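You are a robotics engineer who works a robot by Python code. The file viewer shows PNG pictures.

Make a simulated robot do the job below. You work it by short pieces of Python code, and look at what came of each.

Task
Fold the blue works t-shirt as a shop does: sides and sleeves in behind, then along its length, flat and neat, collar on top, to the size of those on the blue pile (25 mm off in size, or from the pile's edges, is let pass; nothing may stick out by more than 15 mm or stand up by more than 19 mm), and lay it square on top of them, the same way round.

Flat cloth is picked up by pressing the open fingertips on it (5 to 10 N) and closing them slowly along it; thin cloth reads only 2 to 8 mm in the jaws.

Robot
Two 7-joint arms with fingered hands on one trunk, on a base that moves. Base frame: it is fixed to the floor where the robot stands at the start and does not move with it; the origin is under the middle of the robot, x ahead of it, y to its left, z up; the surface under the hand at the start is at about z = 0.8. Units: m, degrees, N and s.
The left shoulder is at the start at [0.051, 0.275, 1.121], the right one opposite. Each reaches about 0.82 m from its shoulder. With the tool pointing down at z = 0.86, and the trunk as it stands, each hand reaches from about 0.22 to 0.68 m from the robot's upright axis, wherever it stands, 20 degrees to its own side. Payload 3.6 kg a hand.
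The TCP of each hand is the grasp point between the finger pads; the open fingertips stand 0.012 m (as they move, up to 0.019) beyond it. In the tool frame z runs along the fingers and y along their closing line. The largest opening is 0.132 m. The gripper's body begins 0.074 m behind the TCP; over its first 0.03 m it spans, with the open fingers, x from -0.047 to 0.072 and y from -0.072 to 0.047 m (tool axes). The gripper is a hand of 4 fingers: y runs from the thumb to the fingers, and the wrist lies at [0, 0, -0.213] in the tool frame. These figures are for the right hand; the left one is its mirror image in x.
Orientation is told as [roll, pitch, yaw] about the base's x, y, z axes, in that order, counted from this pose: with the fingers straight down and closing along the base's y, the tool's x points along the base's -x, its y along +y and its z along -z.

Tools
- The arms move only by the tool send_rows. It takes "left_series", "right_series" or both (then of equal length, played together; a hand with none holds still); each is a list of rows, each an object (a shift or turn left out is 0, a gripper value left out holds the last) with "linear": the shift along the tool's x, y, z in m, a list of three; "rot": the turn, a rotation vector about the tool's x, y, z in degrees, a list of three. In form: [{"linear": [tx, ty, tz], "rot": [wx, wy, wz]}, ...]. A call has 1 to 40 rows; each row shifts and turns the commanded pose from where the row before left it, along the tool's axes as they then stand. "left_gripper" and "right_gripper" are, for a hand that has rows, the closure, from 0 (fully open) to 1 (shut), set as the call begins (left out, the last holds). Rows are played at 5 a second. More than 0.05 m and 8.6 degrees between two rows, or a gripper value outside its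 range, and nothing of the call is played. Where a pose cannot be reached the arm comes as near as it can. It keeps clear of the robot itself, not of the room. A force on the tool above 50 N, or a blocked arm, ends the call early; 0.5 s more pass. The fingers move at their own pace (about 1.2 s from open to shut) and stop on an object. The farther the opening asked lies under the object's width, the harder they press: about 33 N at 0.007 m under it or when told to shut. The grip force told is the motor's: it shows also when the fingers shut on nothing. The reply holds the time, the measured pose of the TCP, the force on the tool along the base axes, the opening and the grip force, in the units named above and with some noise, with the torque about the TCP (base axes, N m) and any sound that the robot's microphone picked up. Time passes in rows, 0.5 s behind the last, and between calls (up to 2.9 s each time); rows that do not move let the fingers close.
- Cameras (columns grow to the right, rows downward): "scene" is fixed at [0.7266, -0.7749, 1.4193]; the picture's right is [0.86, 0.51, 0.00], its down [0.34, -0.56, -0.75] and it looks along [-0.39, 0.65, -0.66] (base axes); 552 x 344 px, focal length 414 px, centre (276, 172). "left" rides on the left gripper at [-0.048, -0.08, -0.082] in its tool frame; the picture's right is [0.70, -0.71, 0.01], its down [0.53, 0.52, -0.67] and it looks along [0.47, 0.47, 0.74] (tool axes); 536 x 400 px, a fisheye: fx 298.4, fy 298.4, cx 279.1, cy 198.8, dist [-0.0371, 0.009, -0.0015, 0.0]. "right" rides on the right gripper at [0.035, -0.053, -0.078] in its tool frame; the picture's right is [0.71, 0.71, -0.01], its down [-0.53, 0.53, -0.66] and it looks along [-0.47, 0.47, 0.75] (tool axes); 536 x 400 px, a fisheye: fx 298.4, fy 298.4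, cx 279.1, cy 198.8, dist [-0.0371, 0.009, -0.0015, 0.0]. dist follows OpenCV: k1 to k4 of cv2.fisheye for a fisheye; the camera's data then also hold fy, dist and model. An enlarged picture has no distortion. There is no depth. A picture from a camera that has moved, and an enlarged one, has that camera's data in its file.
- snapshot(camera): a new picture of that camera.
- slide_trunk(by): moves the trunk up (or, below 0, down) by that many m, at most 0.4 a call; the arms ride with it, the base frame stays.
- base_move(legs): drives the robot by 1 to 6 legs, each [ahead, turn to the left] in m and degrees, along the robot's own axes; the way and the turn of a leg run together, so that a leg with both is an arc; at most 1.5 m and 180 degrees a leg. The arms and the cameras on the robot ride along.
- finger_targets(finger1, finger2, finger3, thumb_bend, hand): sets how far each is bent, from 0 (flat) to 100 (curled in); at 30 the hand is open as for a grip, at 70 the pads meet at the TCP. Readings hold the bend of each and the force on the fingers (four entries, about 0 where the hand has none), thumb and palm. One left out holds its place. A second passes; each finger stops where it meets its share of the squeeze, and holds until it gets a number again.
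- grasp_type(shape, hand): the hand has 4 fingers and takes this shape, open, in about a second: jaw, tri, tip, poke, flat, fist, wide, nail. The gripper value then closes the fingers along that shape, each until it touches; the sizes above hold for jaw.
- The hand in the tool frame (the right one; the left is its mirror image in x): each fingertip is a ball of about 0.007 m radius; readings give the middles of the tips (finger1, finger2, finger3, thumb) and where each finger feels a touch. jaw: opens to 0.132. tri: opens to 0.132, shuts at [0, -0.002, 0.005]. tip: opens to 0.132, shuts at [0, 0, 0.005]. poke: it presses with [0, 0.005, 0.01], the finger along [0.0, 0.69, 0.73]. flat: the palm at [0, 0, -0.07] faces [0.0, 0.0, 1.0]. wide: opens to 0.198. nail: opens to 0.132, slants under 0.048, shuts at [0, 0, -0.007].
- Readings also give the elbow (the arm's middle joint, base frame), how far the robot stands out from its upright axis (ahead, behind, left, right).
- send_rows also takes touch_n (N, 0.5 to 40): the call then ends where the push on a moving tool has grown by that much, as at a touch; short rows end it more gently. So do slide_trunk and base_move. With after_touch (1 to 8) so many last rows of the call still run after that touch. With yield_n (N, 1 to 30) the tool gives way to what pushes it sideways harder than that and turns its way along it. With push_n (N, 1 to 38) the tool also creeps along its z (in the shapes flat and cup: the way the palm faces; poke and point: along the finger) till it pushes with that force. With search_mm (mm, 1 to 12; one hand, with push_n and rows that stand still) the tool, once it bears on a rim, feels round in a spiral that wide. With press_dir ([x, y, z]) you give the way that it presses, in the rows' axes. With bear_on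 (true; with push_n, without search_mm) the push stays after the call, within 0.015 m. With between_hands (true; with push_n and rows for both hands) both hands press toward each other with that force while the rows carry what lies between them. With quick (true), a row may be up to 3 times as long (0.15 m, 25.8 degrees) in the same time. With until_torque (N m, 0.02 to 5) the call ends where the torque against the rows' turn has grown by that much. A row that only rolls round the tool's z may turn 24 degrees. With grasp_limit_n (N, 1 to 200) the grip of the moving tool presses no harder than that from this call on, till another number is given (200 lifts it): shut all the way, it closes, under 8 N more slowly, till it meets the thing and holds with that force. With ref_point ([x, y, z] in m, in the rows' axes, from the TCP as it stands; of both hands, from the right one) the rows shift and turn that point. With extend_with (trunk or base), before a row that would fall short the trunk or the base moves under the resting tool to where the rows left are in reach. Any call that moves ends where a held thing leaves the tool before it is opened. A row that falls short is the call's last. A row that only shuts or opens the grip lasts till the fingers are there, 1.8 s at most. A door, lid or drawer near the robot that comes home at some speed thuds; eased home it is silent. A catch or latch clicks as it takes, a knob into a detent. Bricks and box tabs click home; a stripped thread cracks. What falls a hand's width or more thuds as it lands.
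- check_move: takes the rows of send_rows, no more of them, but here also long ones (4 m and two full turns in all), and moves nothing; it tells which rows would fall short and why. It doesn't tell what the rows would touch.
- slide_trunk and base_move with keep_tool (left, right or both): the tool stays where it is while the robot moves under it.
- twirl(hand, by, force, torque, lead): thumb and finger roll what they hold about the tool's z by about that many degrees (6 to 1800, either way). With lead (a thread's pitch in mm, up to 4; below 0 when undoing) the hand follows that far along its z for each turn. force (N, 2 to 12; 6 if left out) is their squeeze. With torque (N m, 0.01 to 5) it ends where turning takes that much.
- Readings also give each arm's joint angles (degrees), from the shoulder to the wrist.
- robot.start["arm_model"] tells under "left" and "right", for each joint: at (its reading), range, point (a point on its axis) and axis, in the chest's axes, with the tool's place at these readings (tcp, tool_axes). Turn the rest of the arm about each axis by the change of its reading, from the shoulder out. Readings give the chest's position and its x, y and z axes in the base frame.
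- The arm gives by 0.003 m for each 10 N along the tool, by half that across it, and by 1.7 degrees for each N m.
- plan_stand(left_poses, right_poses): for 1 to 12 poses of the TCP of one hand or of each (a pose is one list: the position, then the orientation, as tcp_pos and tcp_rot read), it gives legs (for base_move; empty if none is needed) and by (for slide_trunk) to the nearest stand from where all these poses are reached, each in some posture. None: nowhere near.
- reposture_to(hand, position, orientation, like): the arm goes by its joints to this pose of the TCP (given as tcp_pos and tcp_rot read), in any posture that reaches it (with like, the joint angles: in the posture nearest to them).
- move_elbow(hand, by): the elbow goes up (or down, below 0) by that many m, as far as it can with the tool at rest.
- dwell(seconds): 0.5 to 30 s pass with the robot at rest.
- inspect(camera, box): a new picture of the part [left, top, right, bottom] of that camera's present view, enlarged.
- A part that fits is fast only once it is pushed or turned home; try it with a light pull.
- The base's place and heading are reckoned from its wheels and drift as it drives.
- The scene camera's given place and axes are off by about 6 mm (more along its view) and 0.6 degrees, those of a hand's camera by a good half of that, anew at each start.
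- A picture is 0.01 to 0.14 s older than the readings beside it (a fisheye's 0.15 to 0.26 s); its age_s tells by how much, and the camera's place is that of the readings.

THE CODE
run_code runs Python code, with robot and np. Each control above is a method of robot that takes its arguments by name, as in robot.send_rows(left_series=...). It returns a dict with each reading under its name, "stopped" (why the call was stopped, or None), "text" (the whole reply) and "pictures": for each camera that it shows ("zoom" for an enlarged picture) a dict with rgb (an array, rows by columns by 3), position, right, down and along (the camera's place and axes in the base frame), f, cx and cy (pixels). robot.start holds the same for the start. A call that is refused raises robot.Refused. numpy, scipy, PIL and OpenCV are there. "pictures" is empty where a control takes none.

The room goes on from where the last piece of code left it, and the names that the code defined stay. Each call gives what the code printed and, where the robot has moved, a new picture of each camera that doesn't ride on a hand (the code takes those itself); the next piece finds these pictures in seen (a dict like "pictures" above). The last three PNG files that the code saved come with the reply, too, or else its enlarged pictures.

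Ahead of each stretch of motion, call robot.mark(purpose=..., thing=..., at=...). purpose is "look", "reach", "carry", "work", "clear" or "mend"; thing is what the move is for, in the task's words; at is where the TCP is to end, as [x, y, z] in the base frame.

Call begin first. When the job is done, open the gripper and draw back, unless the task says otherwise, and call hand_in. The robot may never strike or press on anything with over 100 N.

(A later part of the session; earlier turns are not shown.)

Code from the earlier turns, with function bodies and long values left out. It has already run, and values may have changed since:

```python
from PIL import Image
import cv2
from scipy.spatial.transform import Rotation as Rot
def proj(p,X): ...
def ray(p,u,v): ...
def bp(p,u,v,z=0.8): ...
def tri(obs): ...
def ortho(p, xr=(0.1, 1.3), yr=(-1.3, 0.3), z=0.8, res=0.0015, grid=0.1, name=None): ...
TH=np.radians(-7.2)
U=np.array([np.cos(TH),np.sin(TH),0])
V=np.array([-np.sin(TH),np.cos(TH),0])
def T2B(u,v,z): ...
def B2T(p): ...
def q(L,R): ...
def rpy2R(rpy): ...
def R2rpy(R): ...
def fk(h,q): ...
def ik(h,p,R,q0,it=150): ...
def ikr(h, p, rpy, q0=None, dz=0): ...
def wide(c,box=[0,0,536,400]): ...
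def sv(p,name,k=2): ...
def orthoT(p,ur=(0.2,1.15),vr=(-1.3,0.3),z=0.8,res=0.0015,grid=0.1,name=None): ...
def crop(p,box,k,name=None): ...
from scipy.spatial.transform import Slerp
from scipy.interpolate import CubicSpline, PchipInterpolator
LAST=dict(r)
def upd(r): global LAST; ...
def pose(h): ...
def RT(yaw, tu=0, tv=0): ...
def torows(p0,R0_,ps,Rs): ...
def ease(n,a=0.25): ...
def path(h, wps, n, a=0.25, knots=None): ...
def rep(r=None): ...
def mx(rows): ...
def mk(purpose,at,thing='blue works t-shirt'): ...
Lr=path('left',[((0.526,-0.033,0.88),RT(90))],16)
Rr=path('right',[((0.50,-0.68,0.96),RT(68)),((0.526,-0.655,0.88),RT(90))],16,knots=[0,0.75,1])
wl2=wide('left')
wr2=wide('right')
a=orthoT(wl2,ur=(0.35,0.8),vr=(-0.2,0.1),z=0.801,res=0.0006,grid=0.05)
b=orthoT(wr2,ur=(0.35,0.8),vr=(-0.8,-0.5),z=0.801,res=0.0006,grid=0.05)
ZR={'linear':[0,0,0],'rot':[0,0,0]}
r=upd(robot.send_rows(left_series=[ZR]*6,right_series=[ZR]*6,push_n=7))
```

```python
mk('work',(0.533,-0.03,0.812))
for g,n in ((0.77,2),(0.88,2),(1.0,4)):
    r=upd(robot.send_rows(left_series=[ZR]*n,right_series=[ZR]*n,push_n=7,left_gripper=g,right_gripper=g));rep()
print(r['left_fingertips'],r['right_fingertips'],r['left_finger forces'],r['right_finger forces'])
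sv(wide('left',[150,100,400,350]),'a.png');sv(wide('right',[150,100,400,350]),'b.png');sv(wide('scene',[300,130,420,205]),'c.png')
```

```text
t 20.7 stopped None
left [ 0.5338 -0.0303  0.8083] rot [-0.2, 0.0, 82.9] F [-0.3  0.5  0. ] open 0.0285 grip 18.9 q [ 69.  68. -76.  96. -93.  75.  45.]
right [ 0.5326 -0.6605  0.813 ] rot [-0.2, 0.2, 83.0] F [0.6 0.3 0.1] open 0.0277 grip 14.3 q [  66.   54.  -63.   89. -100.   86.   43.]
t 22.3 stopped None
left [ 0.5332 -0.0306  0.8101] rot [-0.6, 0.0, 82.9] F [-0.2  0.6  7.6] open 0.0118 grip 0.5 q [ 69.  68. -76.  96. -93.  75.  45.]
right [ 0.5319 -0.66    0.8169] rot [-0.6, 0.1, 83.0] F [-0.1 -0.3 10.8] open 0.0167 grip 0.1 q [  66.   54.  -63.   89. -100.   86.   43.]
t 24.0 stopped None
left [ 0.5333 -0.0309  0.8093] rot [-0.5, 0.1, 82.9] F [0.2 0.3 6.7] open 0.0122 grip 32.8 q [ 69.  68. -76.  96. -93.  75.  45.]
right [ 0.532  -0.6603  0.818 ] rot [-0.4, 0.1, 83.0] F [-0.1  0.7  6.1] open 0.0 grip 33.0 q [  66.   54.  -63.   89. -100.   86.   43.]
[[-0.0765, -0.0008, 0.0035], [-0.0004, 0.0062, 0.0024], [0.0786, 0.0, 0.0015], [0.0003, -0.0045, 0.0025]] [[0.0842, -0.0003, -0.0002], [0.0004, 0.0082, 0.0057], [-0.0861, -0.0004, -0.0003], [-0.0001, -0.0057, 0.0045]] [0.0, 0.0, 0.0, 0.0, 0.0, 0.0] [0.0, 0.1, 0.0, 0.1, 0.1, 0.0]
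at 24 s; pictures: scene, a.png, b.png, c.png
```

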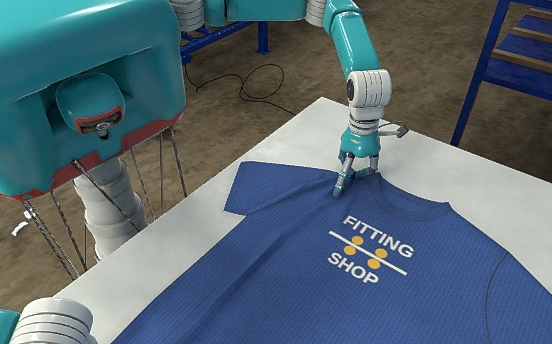

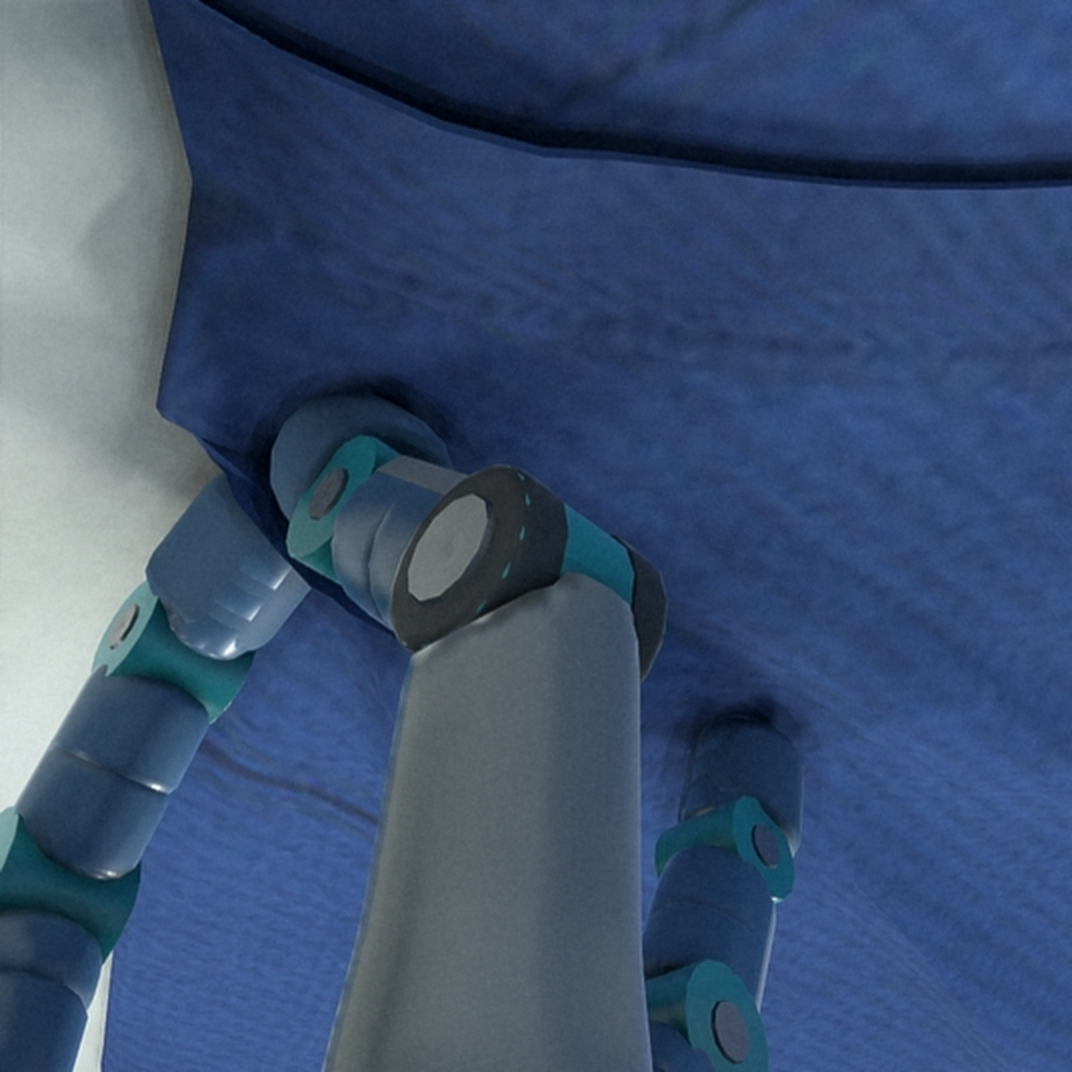

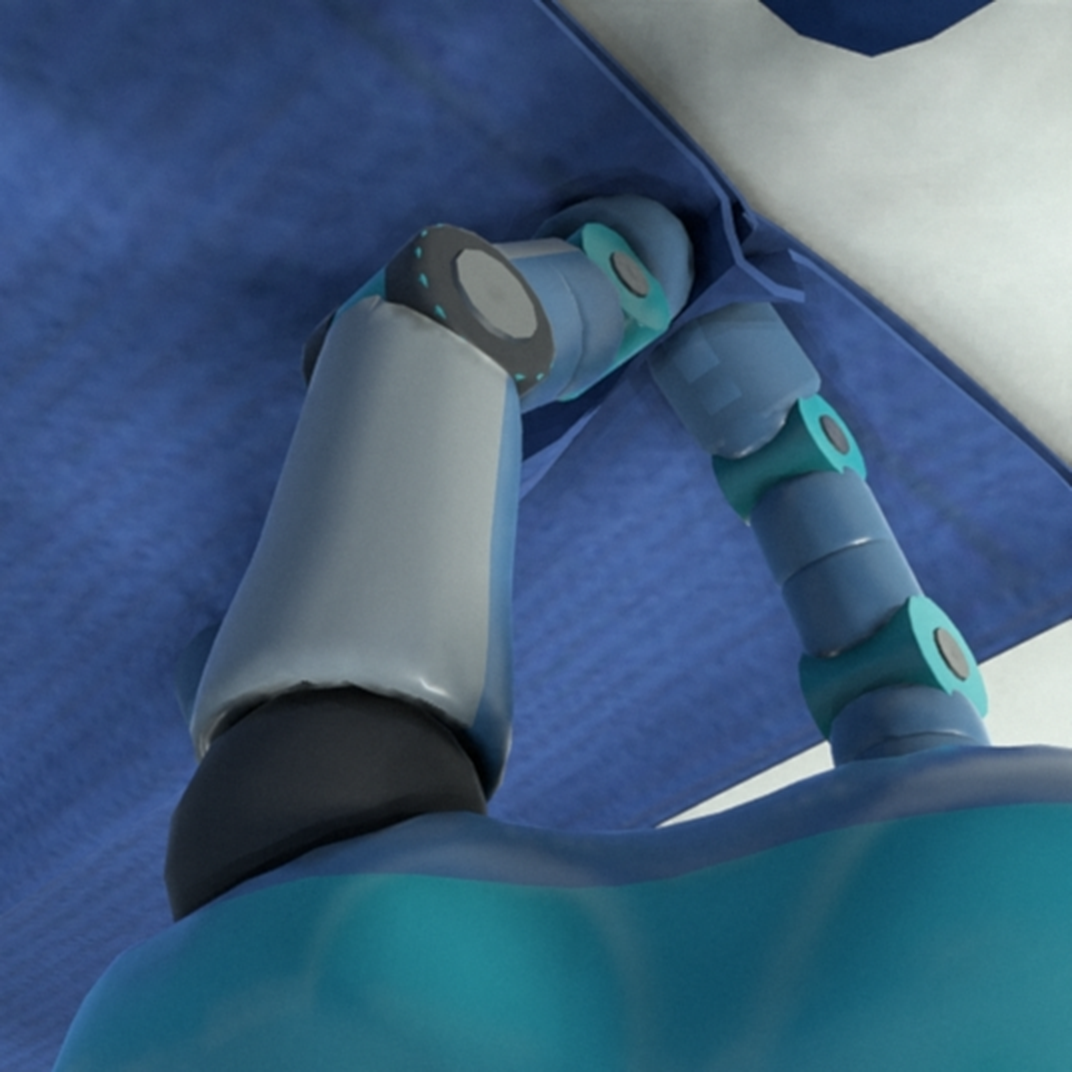

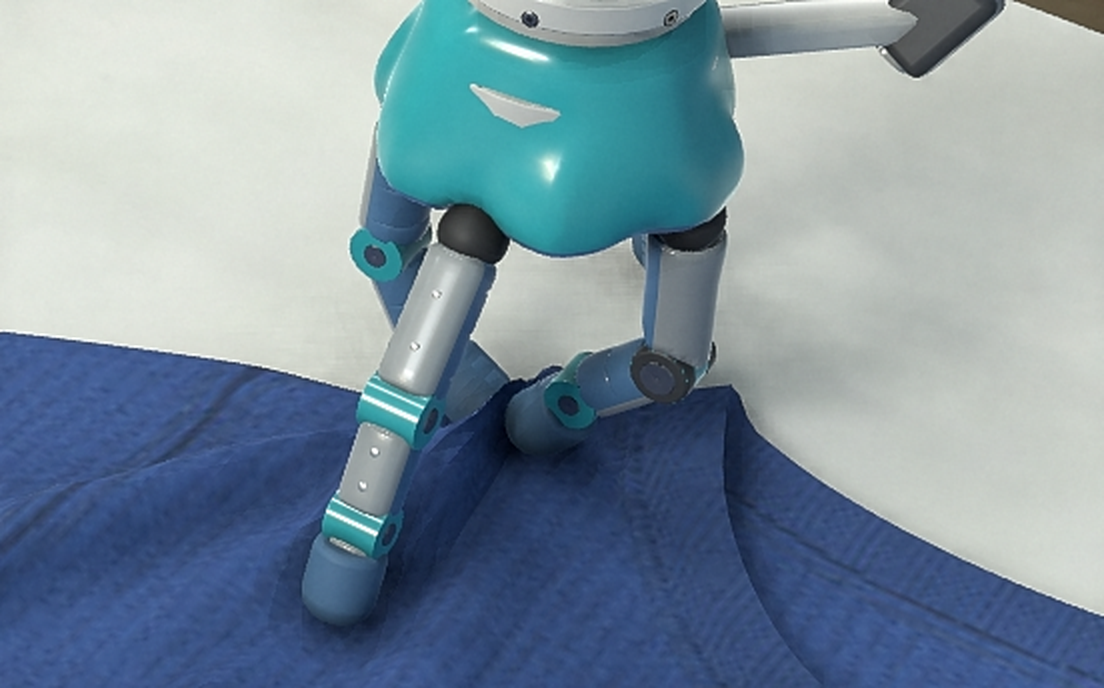

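```python
mk('work',(0.60,-0.03,1.08))
DZ={'left':-0.003,'right':0.003}
r=upd(robot.send_rows(left_series=path('left',[((0.545,-0.028,0.90+DZ['left']),RT(90))],7),right_series=path('right',[((0.544,-0.662,0.90+DZ['right']),RT(90))],7)));rep()
sv(wide('left'),'a.png');sv(wide('right'),'b.png');sv(robot.snapshot(camera='scene')['pictures']['scene'],'c.png')
```

```text
t 26.6 stopped None
left [ 0.5456 -0.0271  0.8925] rot [0.5, -0.2, 82.8] F [-0.2 -0.5  0. ] open 0.0118 grip 32.9 q [ 76.  70. -72.  94. -86.  85.  43.]
right [ 0.5443 -0.6615  0.8996] rot [0.4, 0.4, 83.0] F [ 0.3  0.6 -0.3] open 0.0 grip 33.6 q [ 74.  56. -60.  87. -94.  95.  42.]
at 27 s; pictures: scene, a.png, b.png, c.png
```

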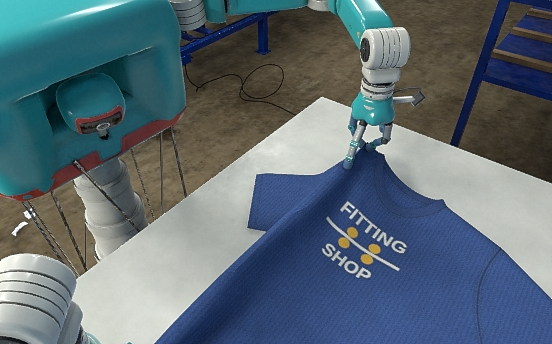

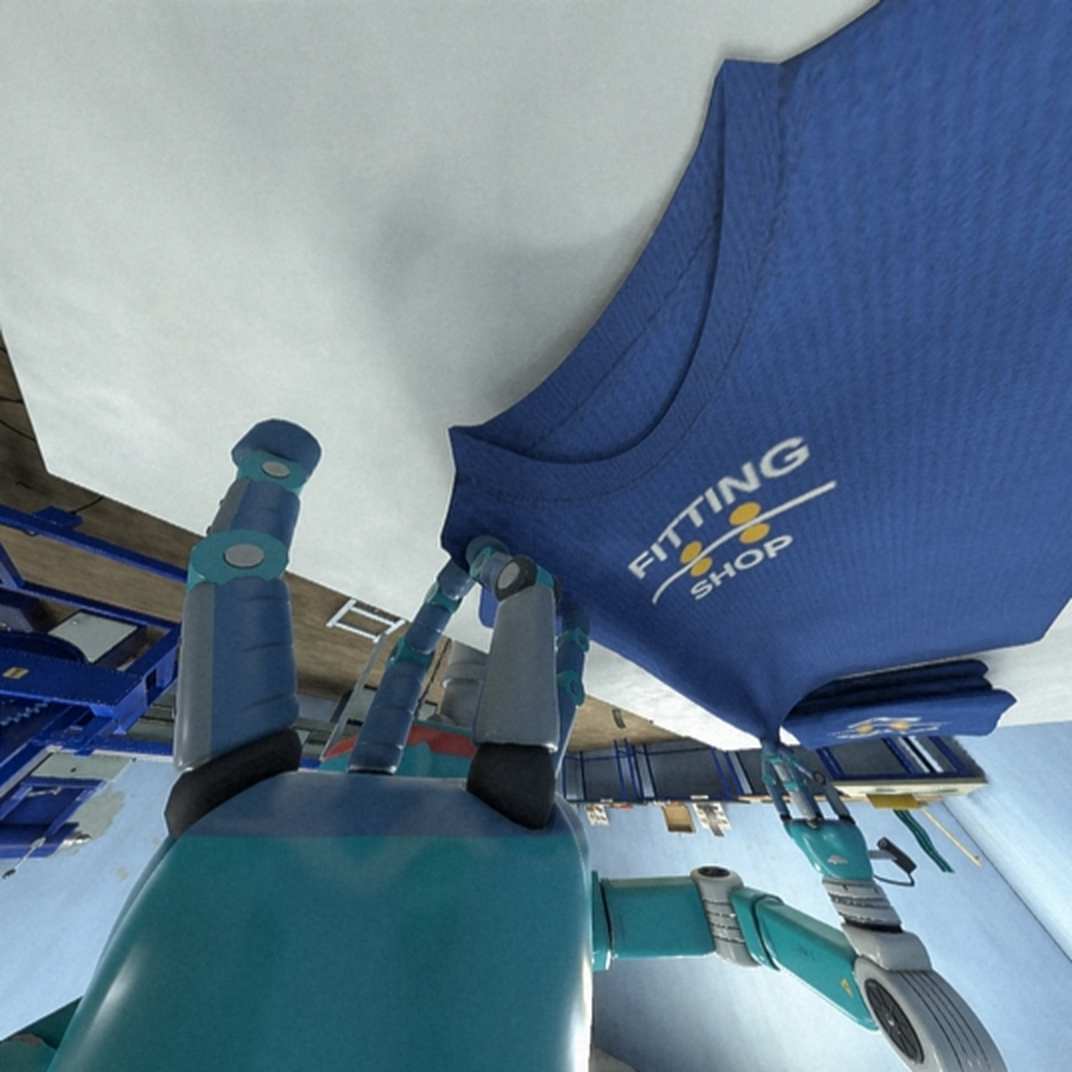

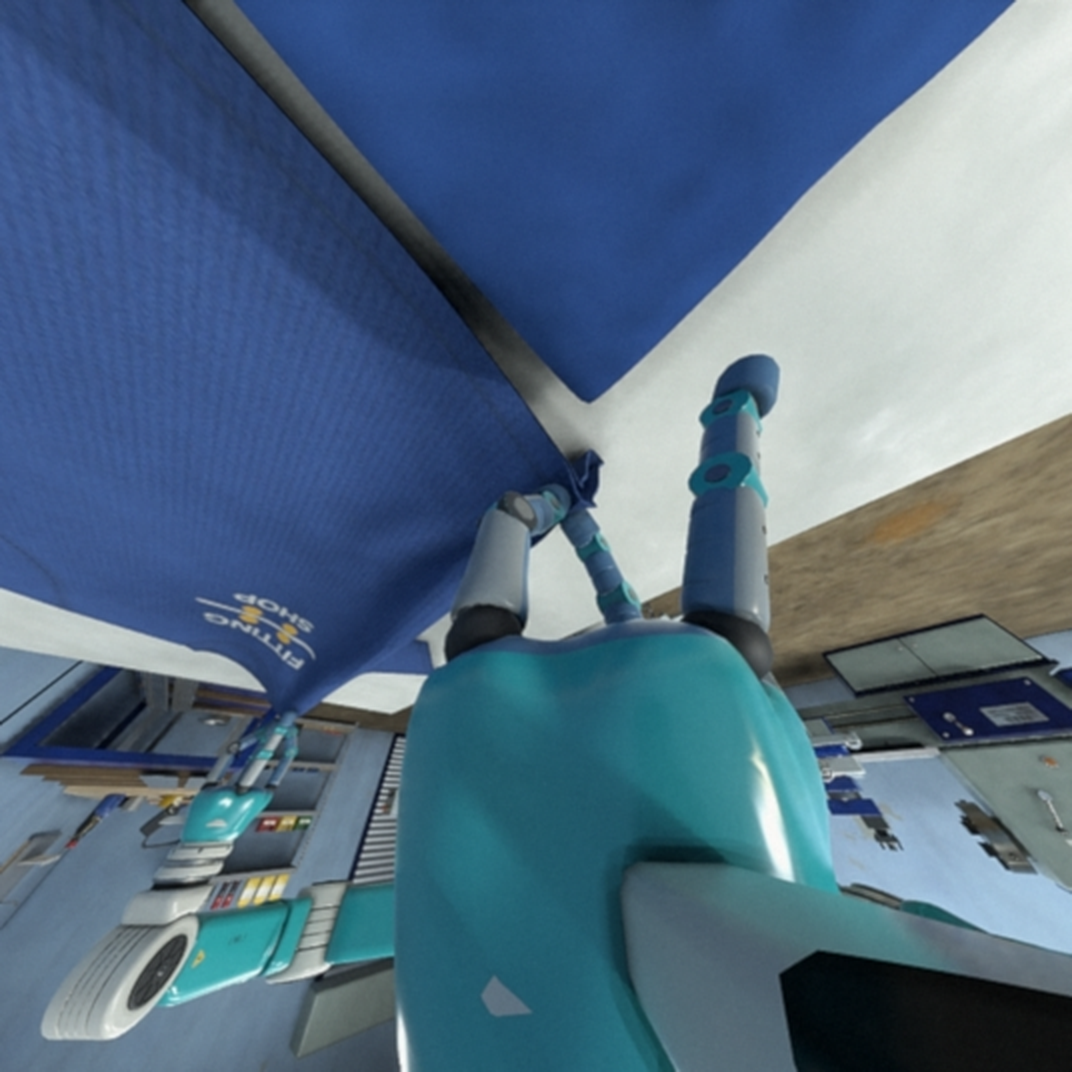

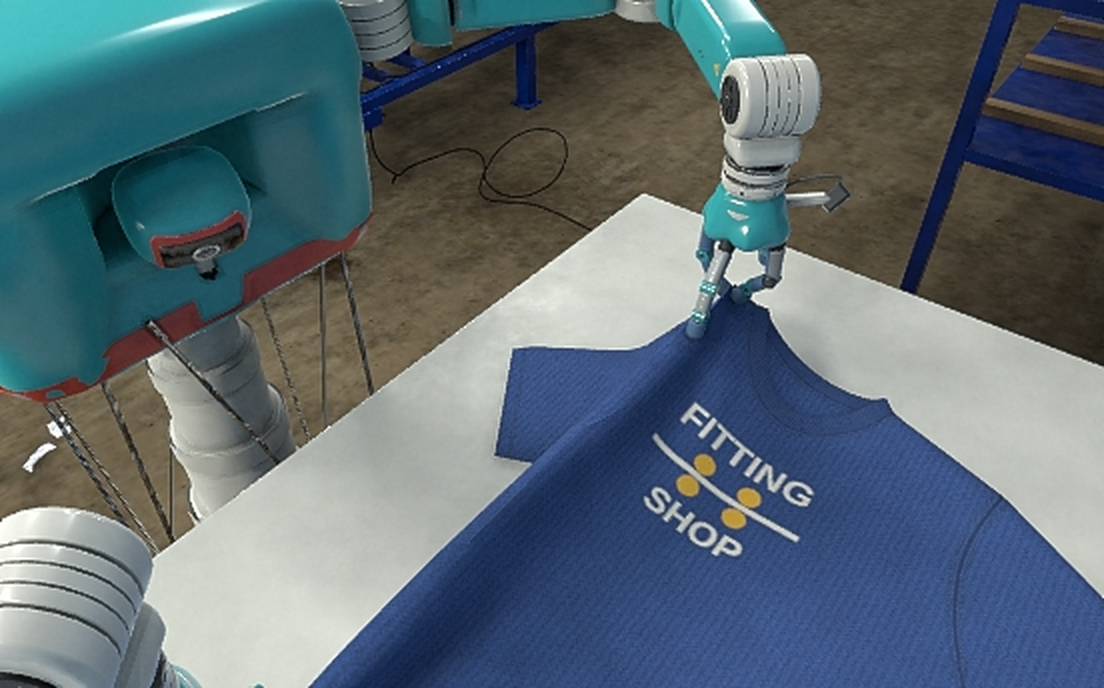

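```python
r=upd(robot.send_rows(left_series=path('left',[((0.61,-0.024,1.085+DZ['left']),RT(90))],12)+[ZR]*3,right_series=path('right',[((0.609,-0.666,1.085+DZ['right']),RT(90))],12)+[ZR]*3));rep()
sv(wide('left'),'a.png');sv(wide('right'),'b.png');sv(robot.snapshot(camera='scene')['pictures']['scene'],'c.png')
```

```text
t 30.1 stopped None
left [ 0.609  -0.0244  1.0816] rot [-0.1, -0.3, 82.9] F [-0.4 -0.7 -0.7] open 0.0118 grip 32.9 q [ 98.  61. -69.  63. -82. 107.  28.]
right [ 0.6083 -0.6666  1.0878] rot [-0.1, 0.0, 83.0] F [ 0.1  1.4 -0.6] open 0.0 grip 32.9 q [103.  47. -71.  50. -83. 107.  23.]
at 31 s; pictures: scene, a.png, b.png, c.png
```

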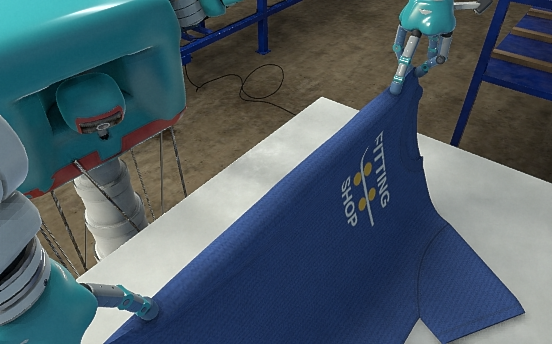

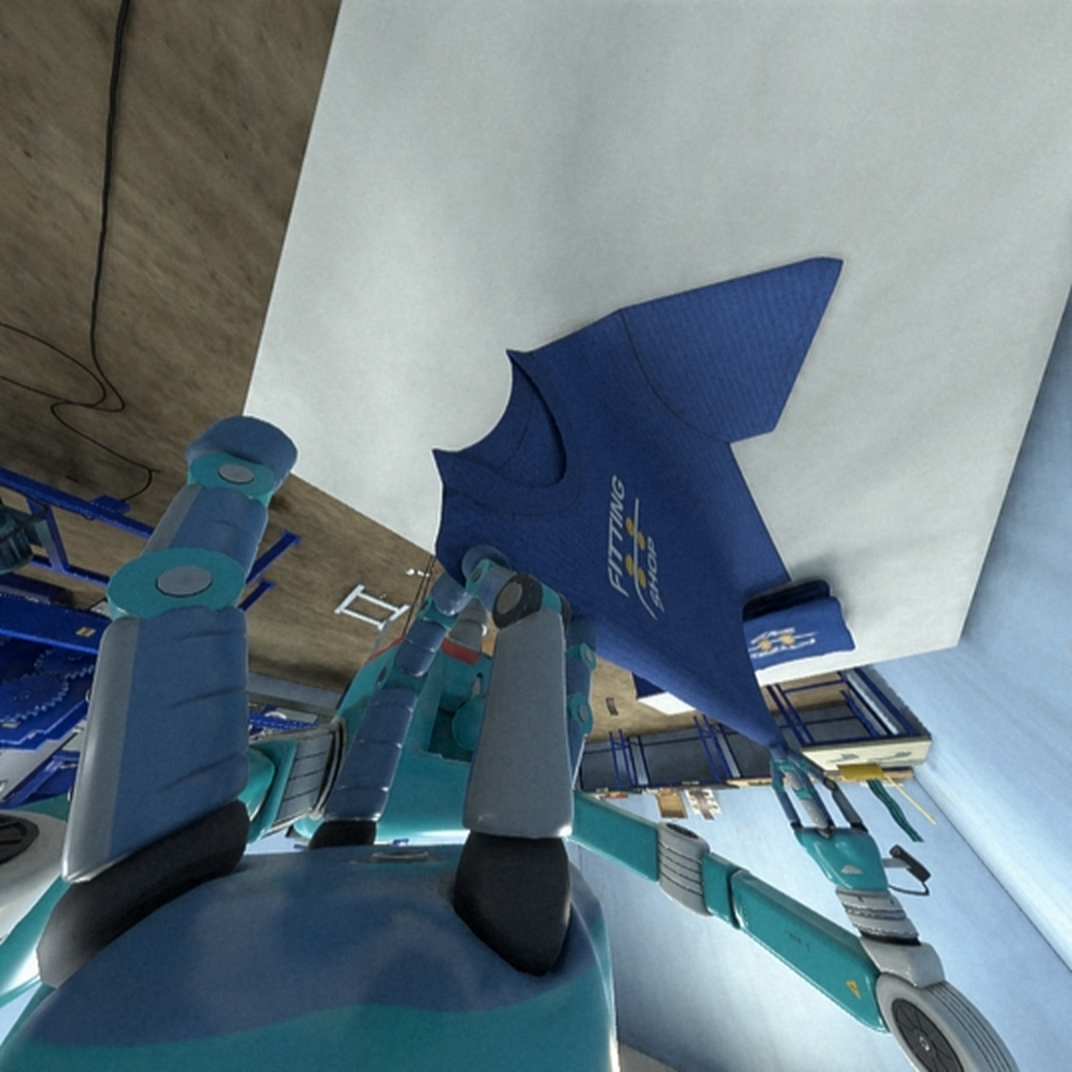

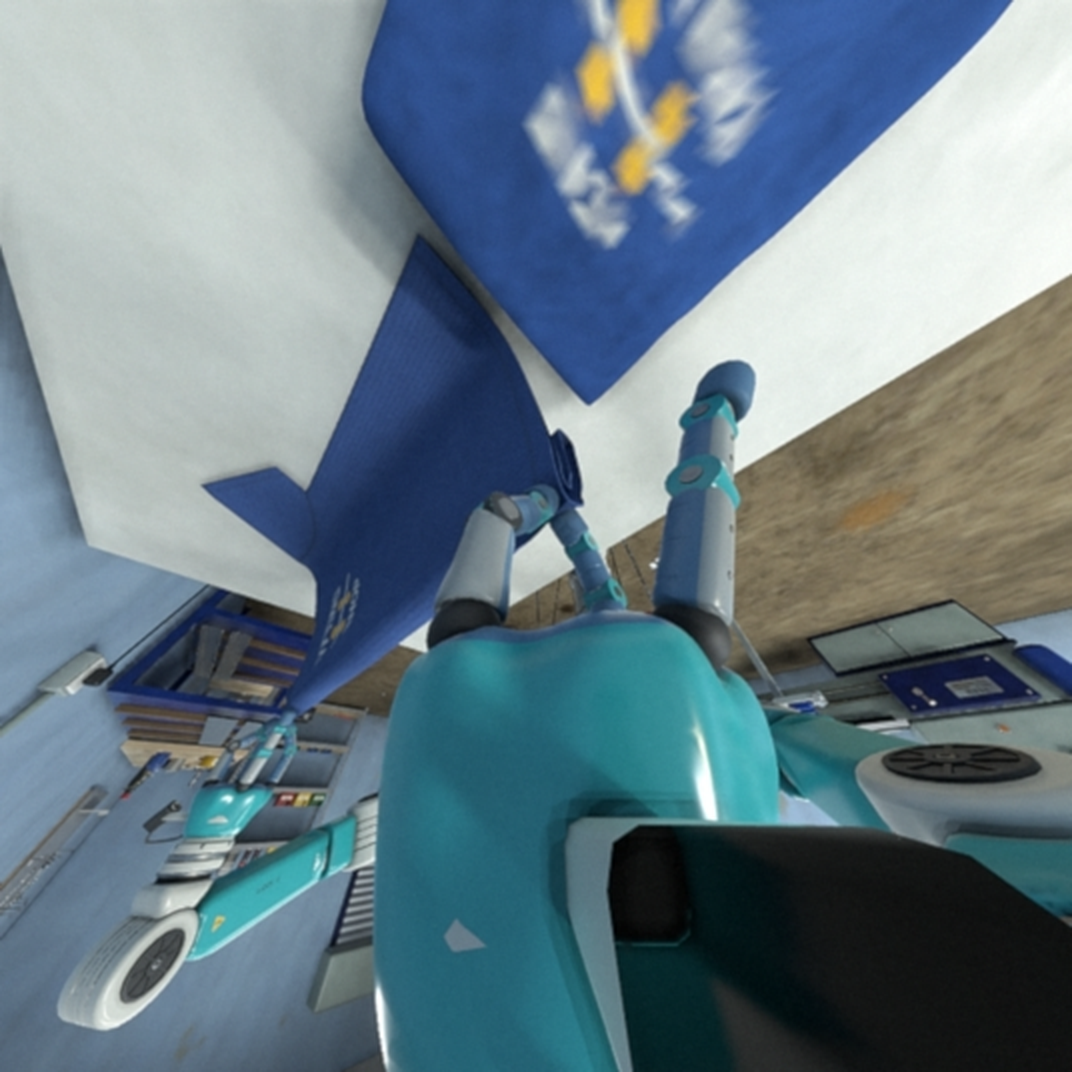

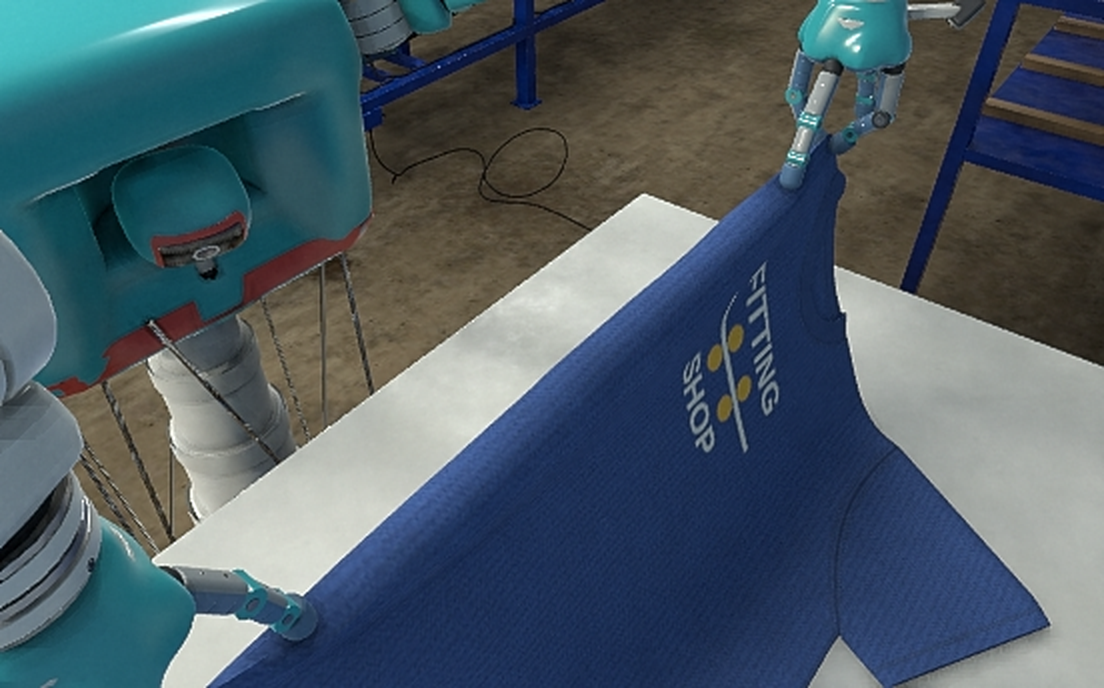

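```python
mk('work',(0.352,-0.021,0.822))
def wp1(h,v): return [((0.50,v,0.975+DZ[h]),RT(90)),((0.395,v,0.862+DZ[h]),RT(90)),((0.352,v,0.824+DZ[h]),RT(90))]
Lr=path('left',wp1('left',-0.021),22,a=0.2);Rr=path('right',wp1('right',-0.669),22,a=0.2)
c=robot.check_move(left_series=Lr,right_series=Rr)['text'];print(c[:200])
if c.startswith('every'):
    r=upd(robot.send_rows(left_series=Lr,right_series=Rr));rep()
    sv(wide('left'),'a.png');sv(wide('right'),'b.png');S=robot.snapshot(camera='scene')['pictures']['scene'];orthoT(S,ur=(0.25,0.95),vr=(-0.75,0.1),z=0.805,res=0.0008,grid=0.05,name='c.png')
```

```text
every row is in reach
left fingertips at the last pose, as now bent (base frame): [[0.356, 0.009, 0.817], [0.34, -0.065, 0.819], [0.337, -0.142, 0.817], [0.352, -0.067, 0.819]]
right fingertips at the
t 35.6 stopped None
left [ 0.3525 -0.0228  0.8208] rot [-0.1, 0.2, 82.9] F [ 0.1 -0.8  0.2] open 0.0118 grip 33.3 q [  61.   91.  -77.  138. -101.   69.   66.]
right [ 0.3519 -0.6663  0.8269] rot [0.1, 0.0, 82.4] F [0.6 0.9 0.2] open 0.0 grip 32.9 q [  66.   78.  -76.  133. -100.   75.   67.]
at 36 s; pictures: scene, a.png, b.png, c.png
```

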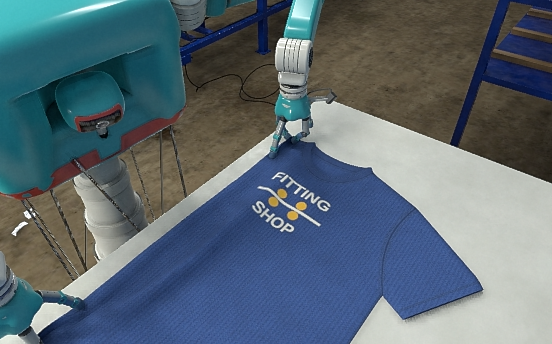

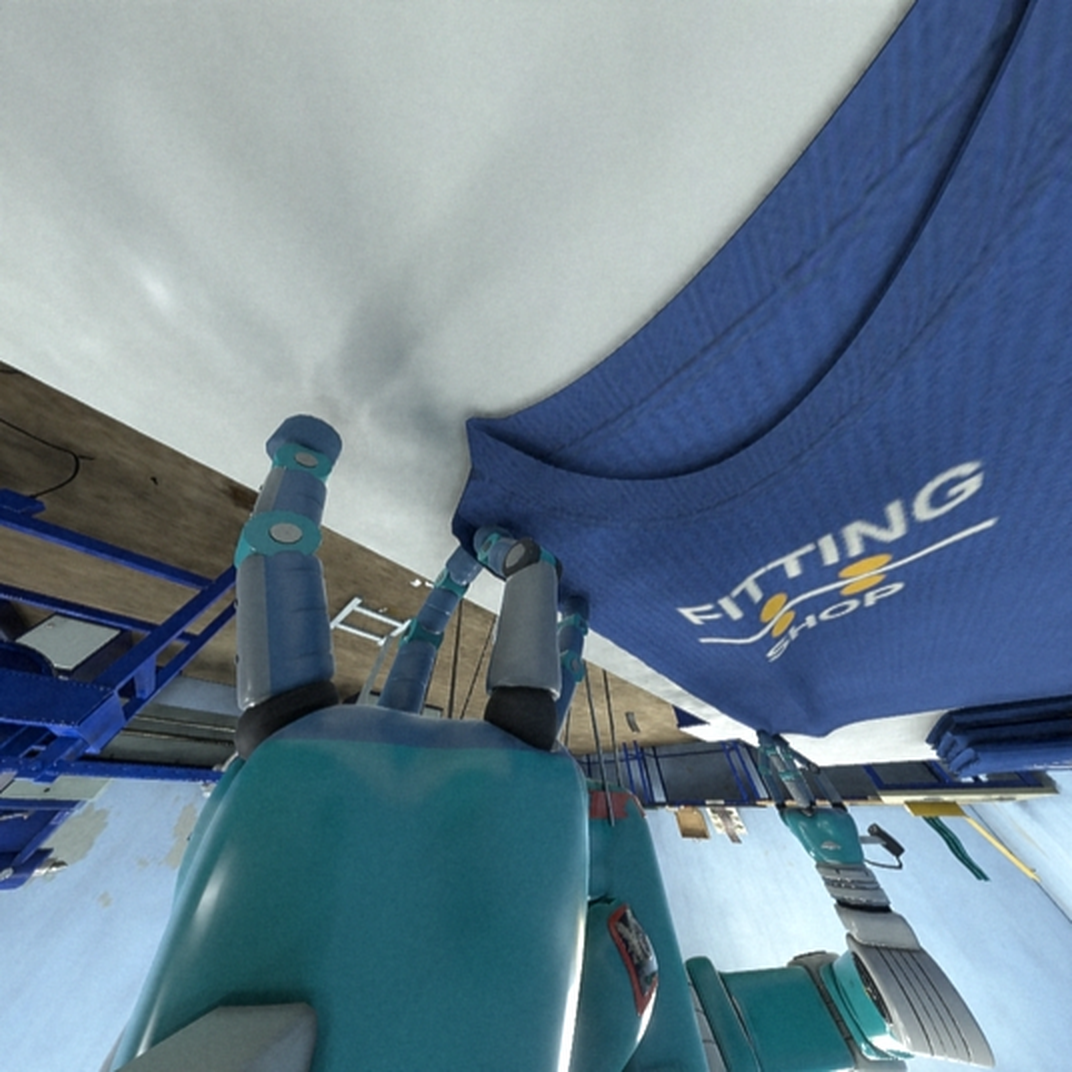

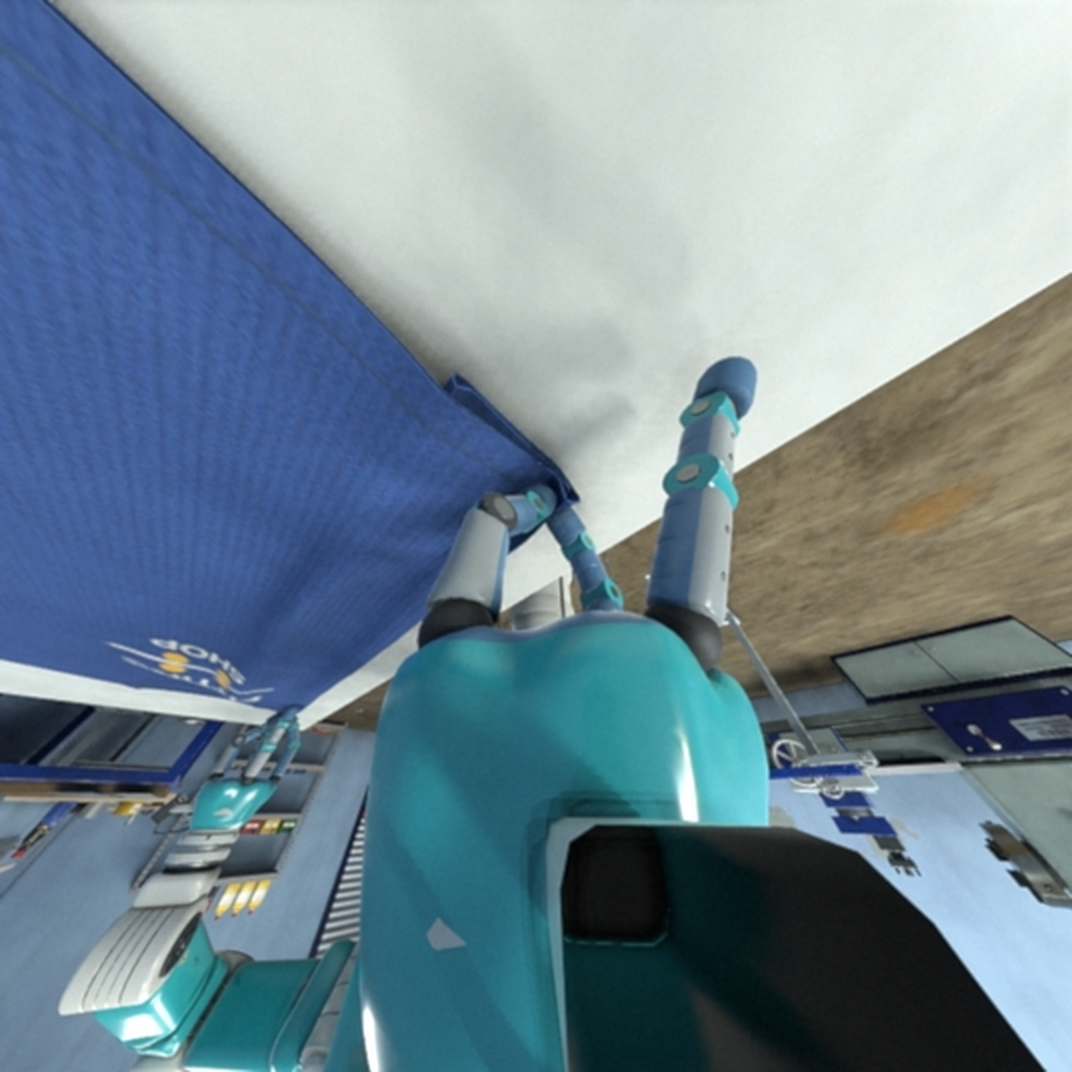

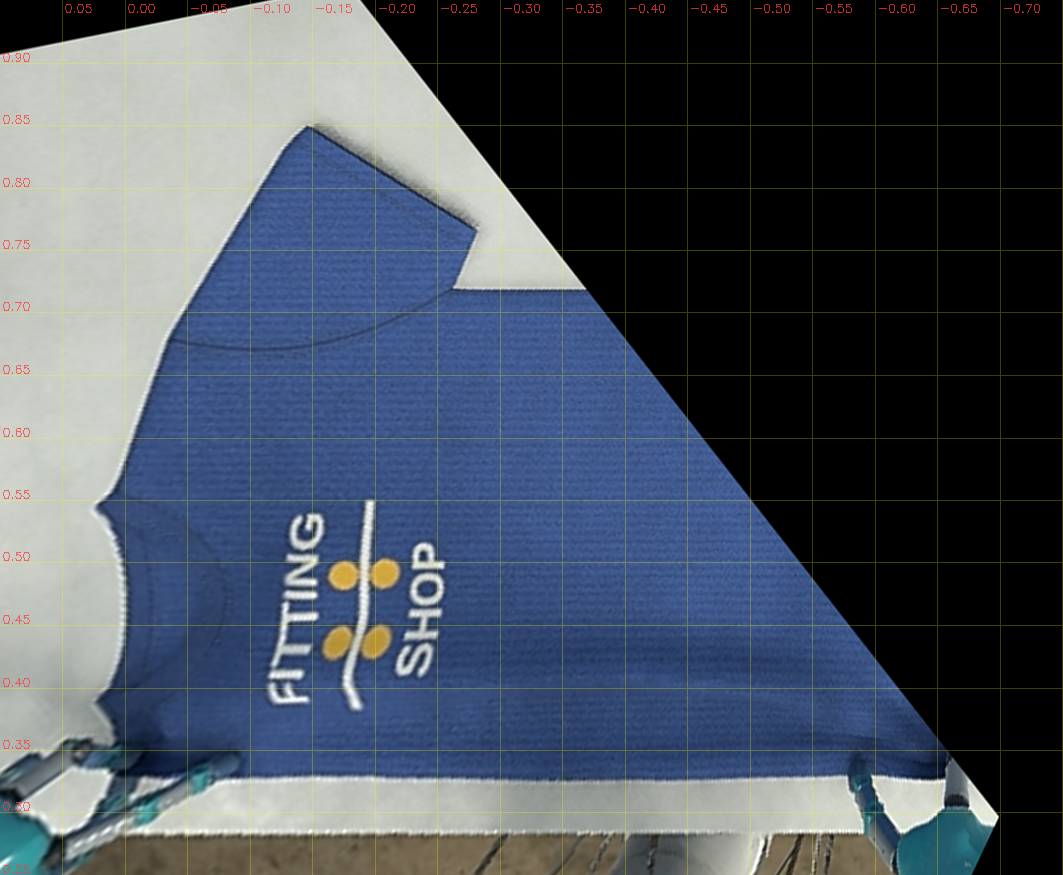

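```python
def svg(p,name,k=2,g=0.65):
    a=cv2.resize(p['rgb'],None,fx=k,fy=k,interpolation=cv2.INTER_CUBIC).astype(float);Image.fromarray((255*(a/255)**g).astype(np.uint8)).save(name)
a=wide('right',[130,40,350,220]);svg(a,'a.png')
b=wide('left',[330,200,536,400]);svg(b,'b.png')
c=wide('right',[20,160,260,400]);svg(c,'c.png')
print(B2T(bp(wide('right'),455/2,375/2,0.805)))
```

```text
[ 0.42093781 -0.68333451  0.805     ]
at 36 s; pictures: a.png, b.png, c.png
```

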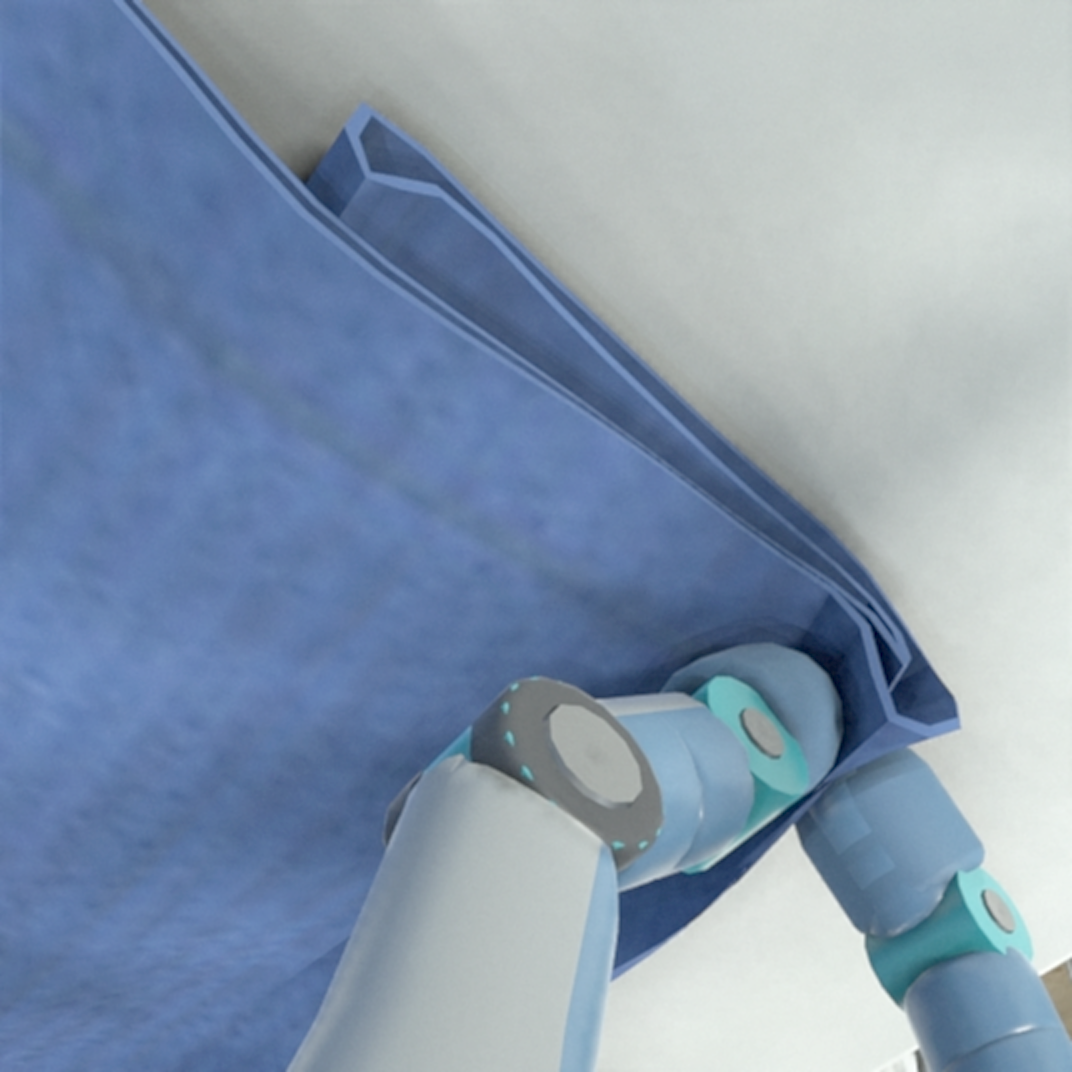

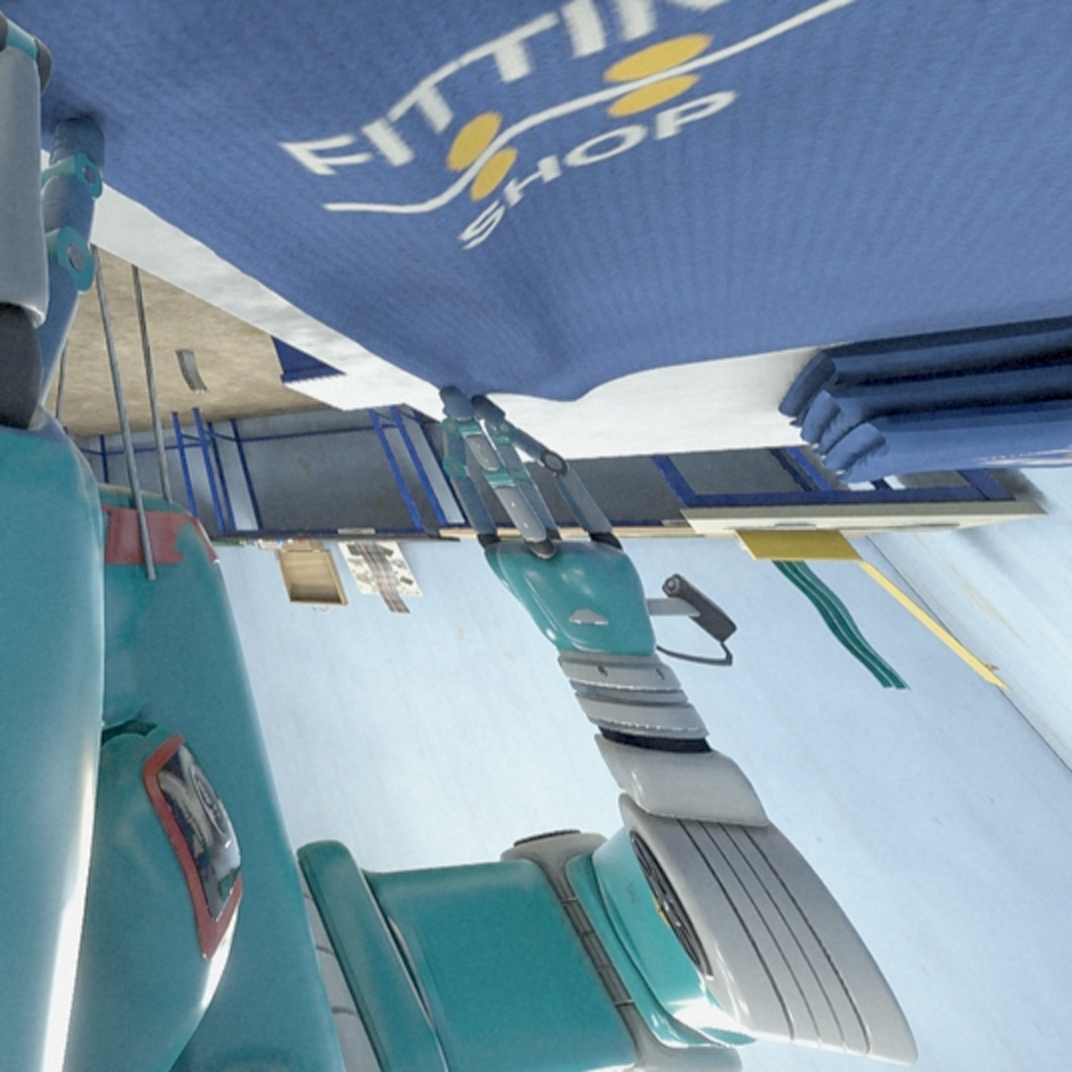

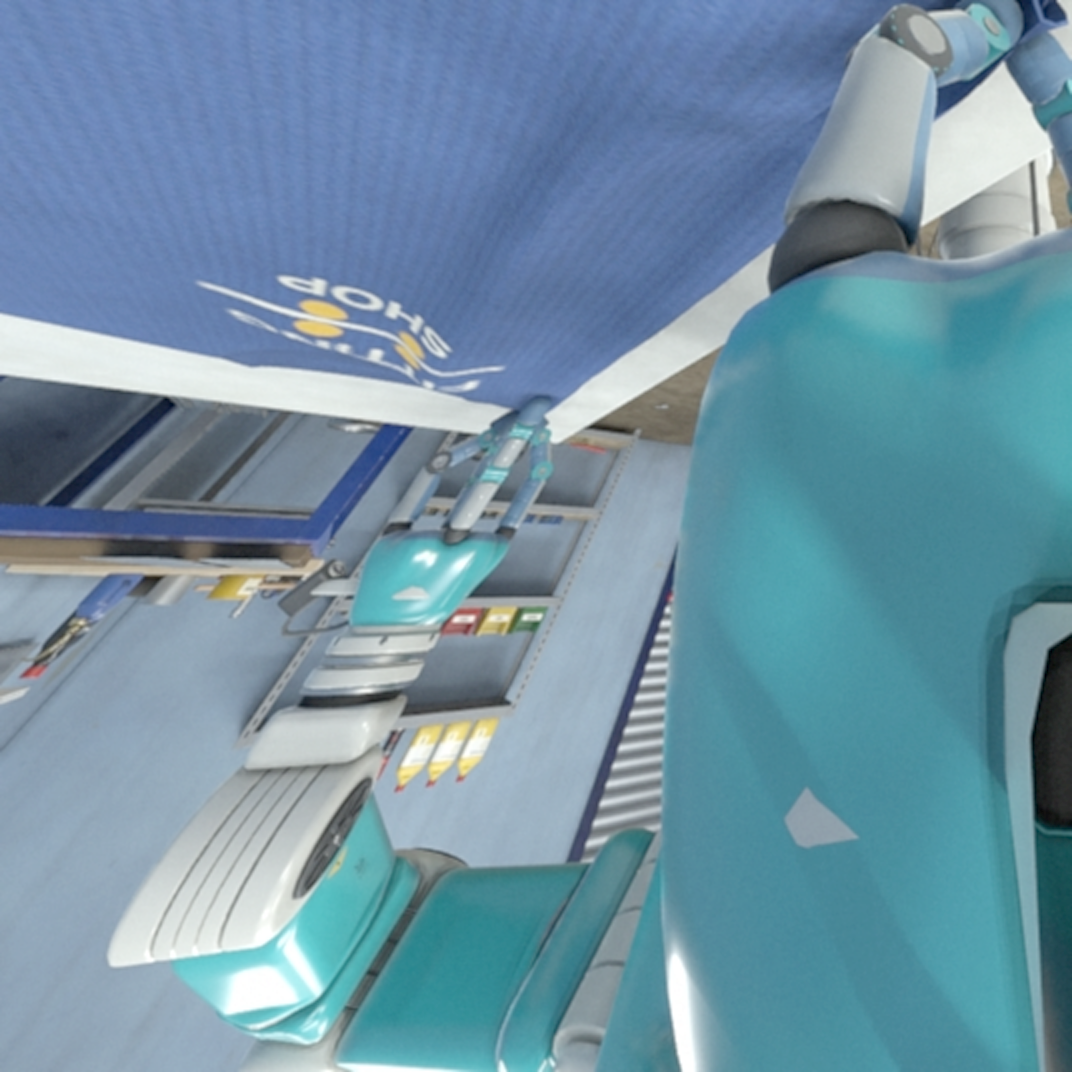

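```python
mk('work',(0.327,-0.021,0.822))
r=upd(robot.send_rows(left_series=path('left',[((0.327,-0.022,0.824+DZ['left']),RT(90))],4),right_series=path('right',[((0.327,-0.668,0.824+DZ['right']),RT(90))],4)));rep()
svg(wide('right',[130,40,350,220]),'a.png');svg(wide('left',[330,200,536,400]),'b.png')
S=robot.snapshot(camera='scene')['pictures']['scene'];orthoT(S,ur=(0.25,0.95),vr=(-0.75,0.1),z=0.805,res=0.0008,grid=0.05,name='c.png')
```

```text
t 36.9 stopped None
left [ 0.3266 -0.0222  0.8209] rot [-0.1, 0.2, 82.9] F [-0.3 -0.8  0.3] open 0.0118 grip 32.8 q [  59.   93.  -77.  142. -104.   68.   69.]
right [ 0.3275 -0.6686  0.8271] rot [0.1, 0.0, 82.9] F [0.8 1.2 0. ] open 0.0 grip 32.9 q [  65.   81.  -76.  138. -101.   75.   69.]
at 37 s; pictures: scene, a.png, b.png, c.png
```

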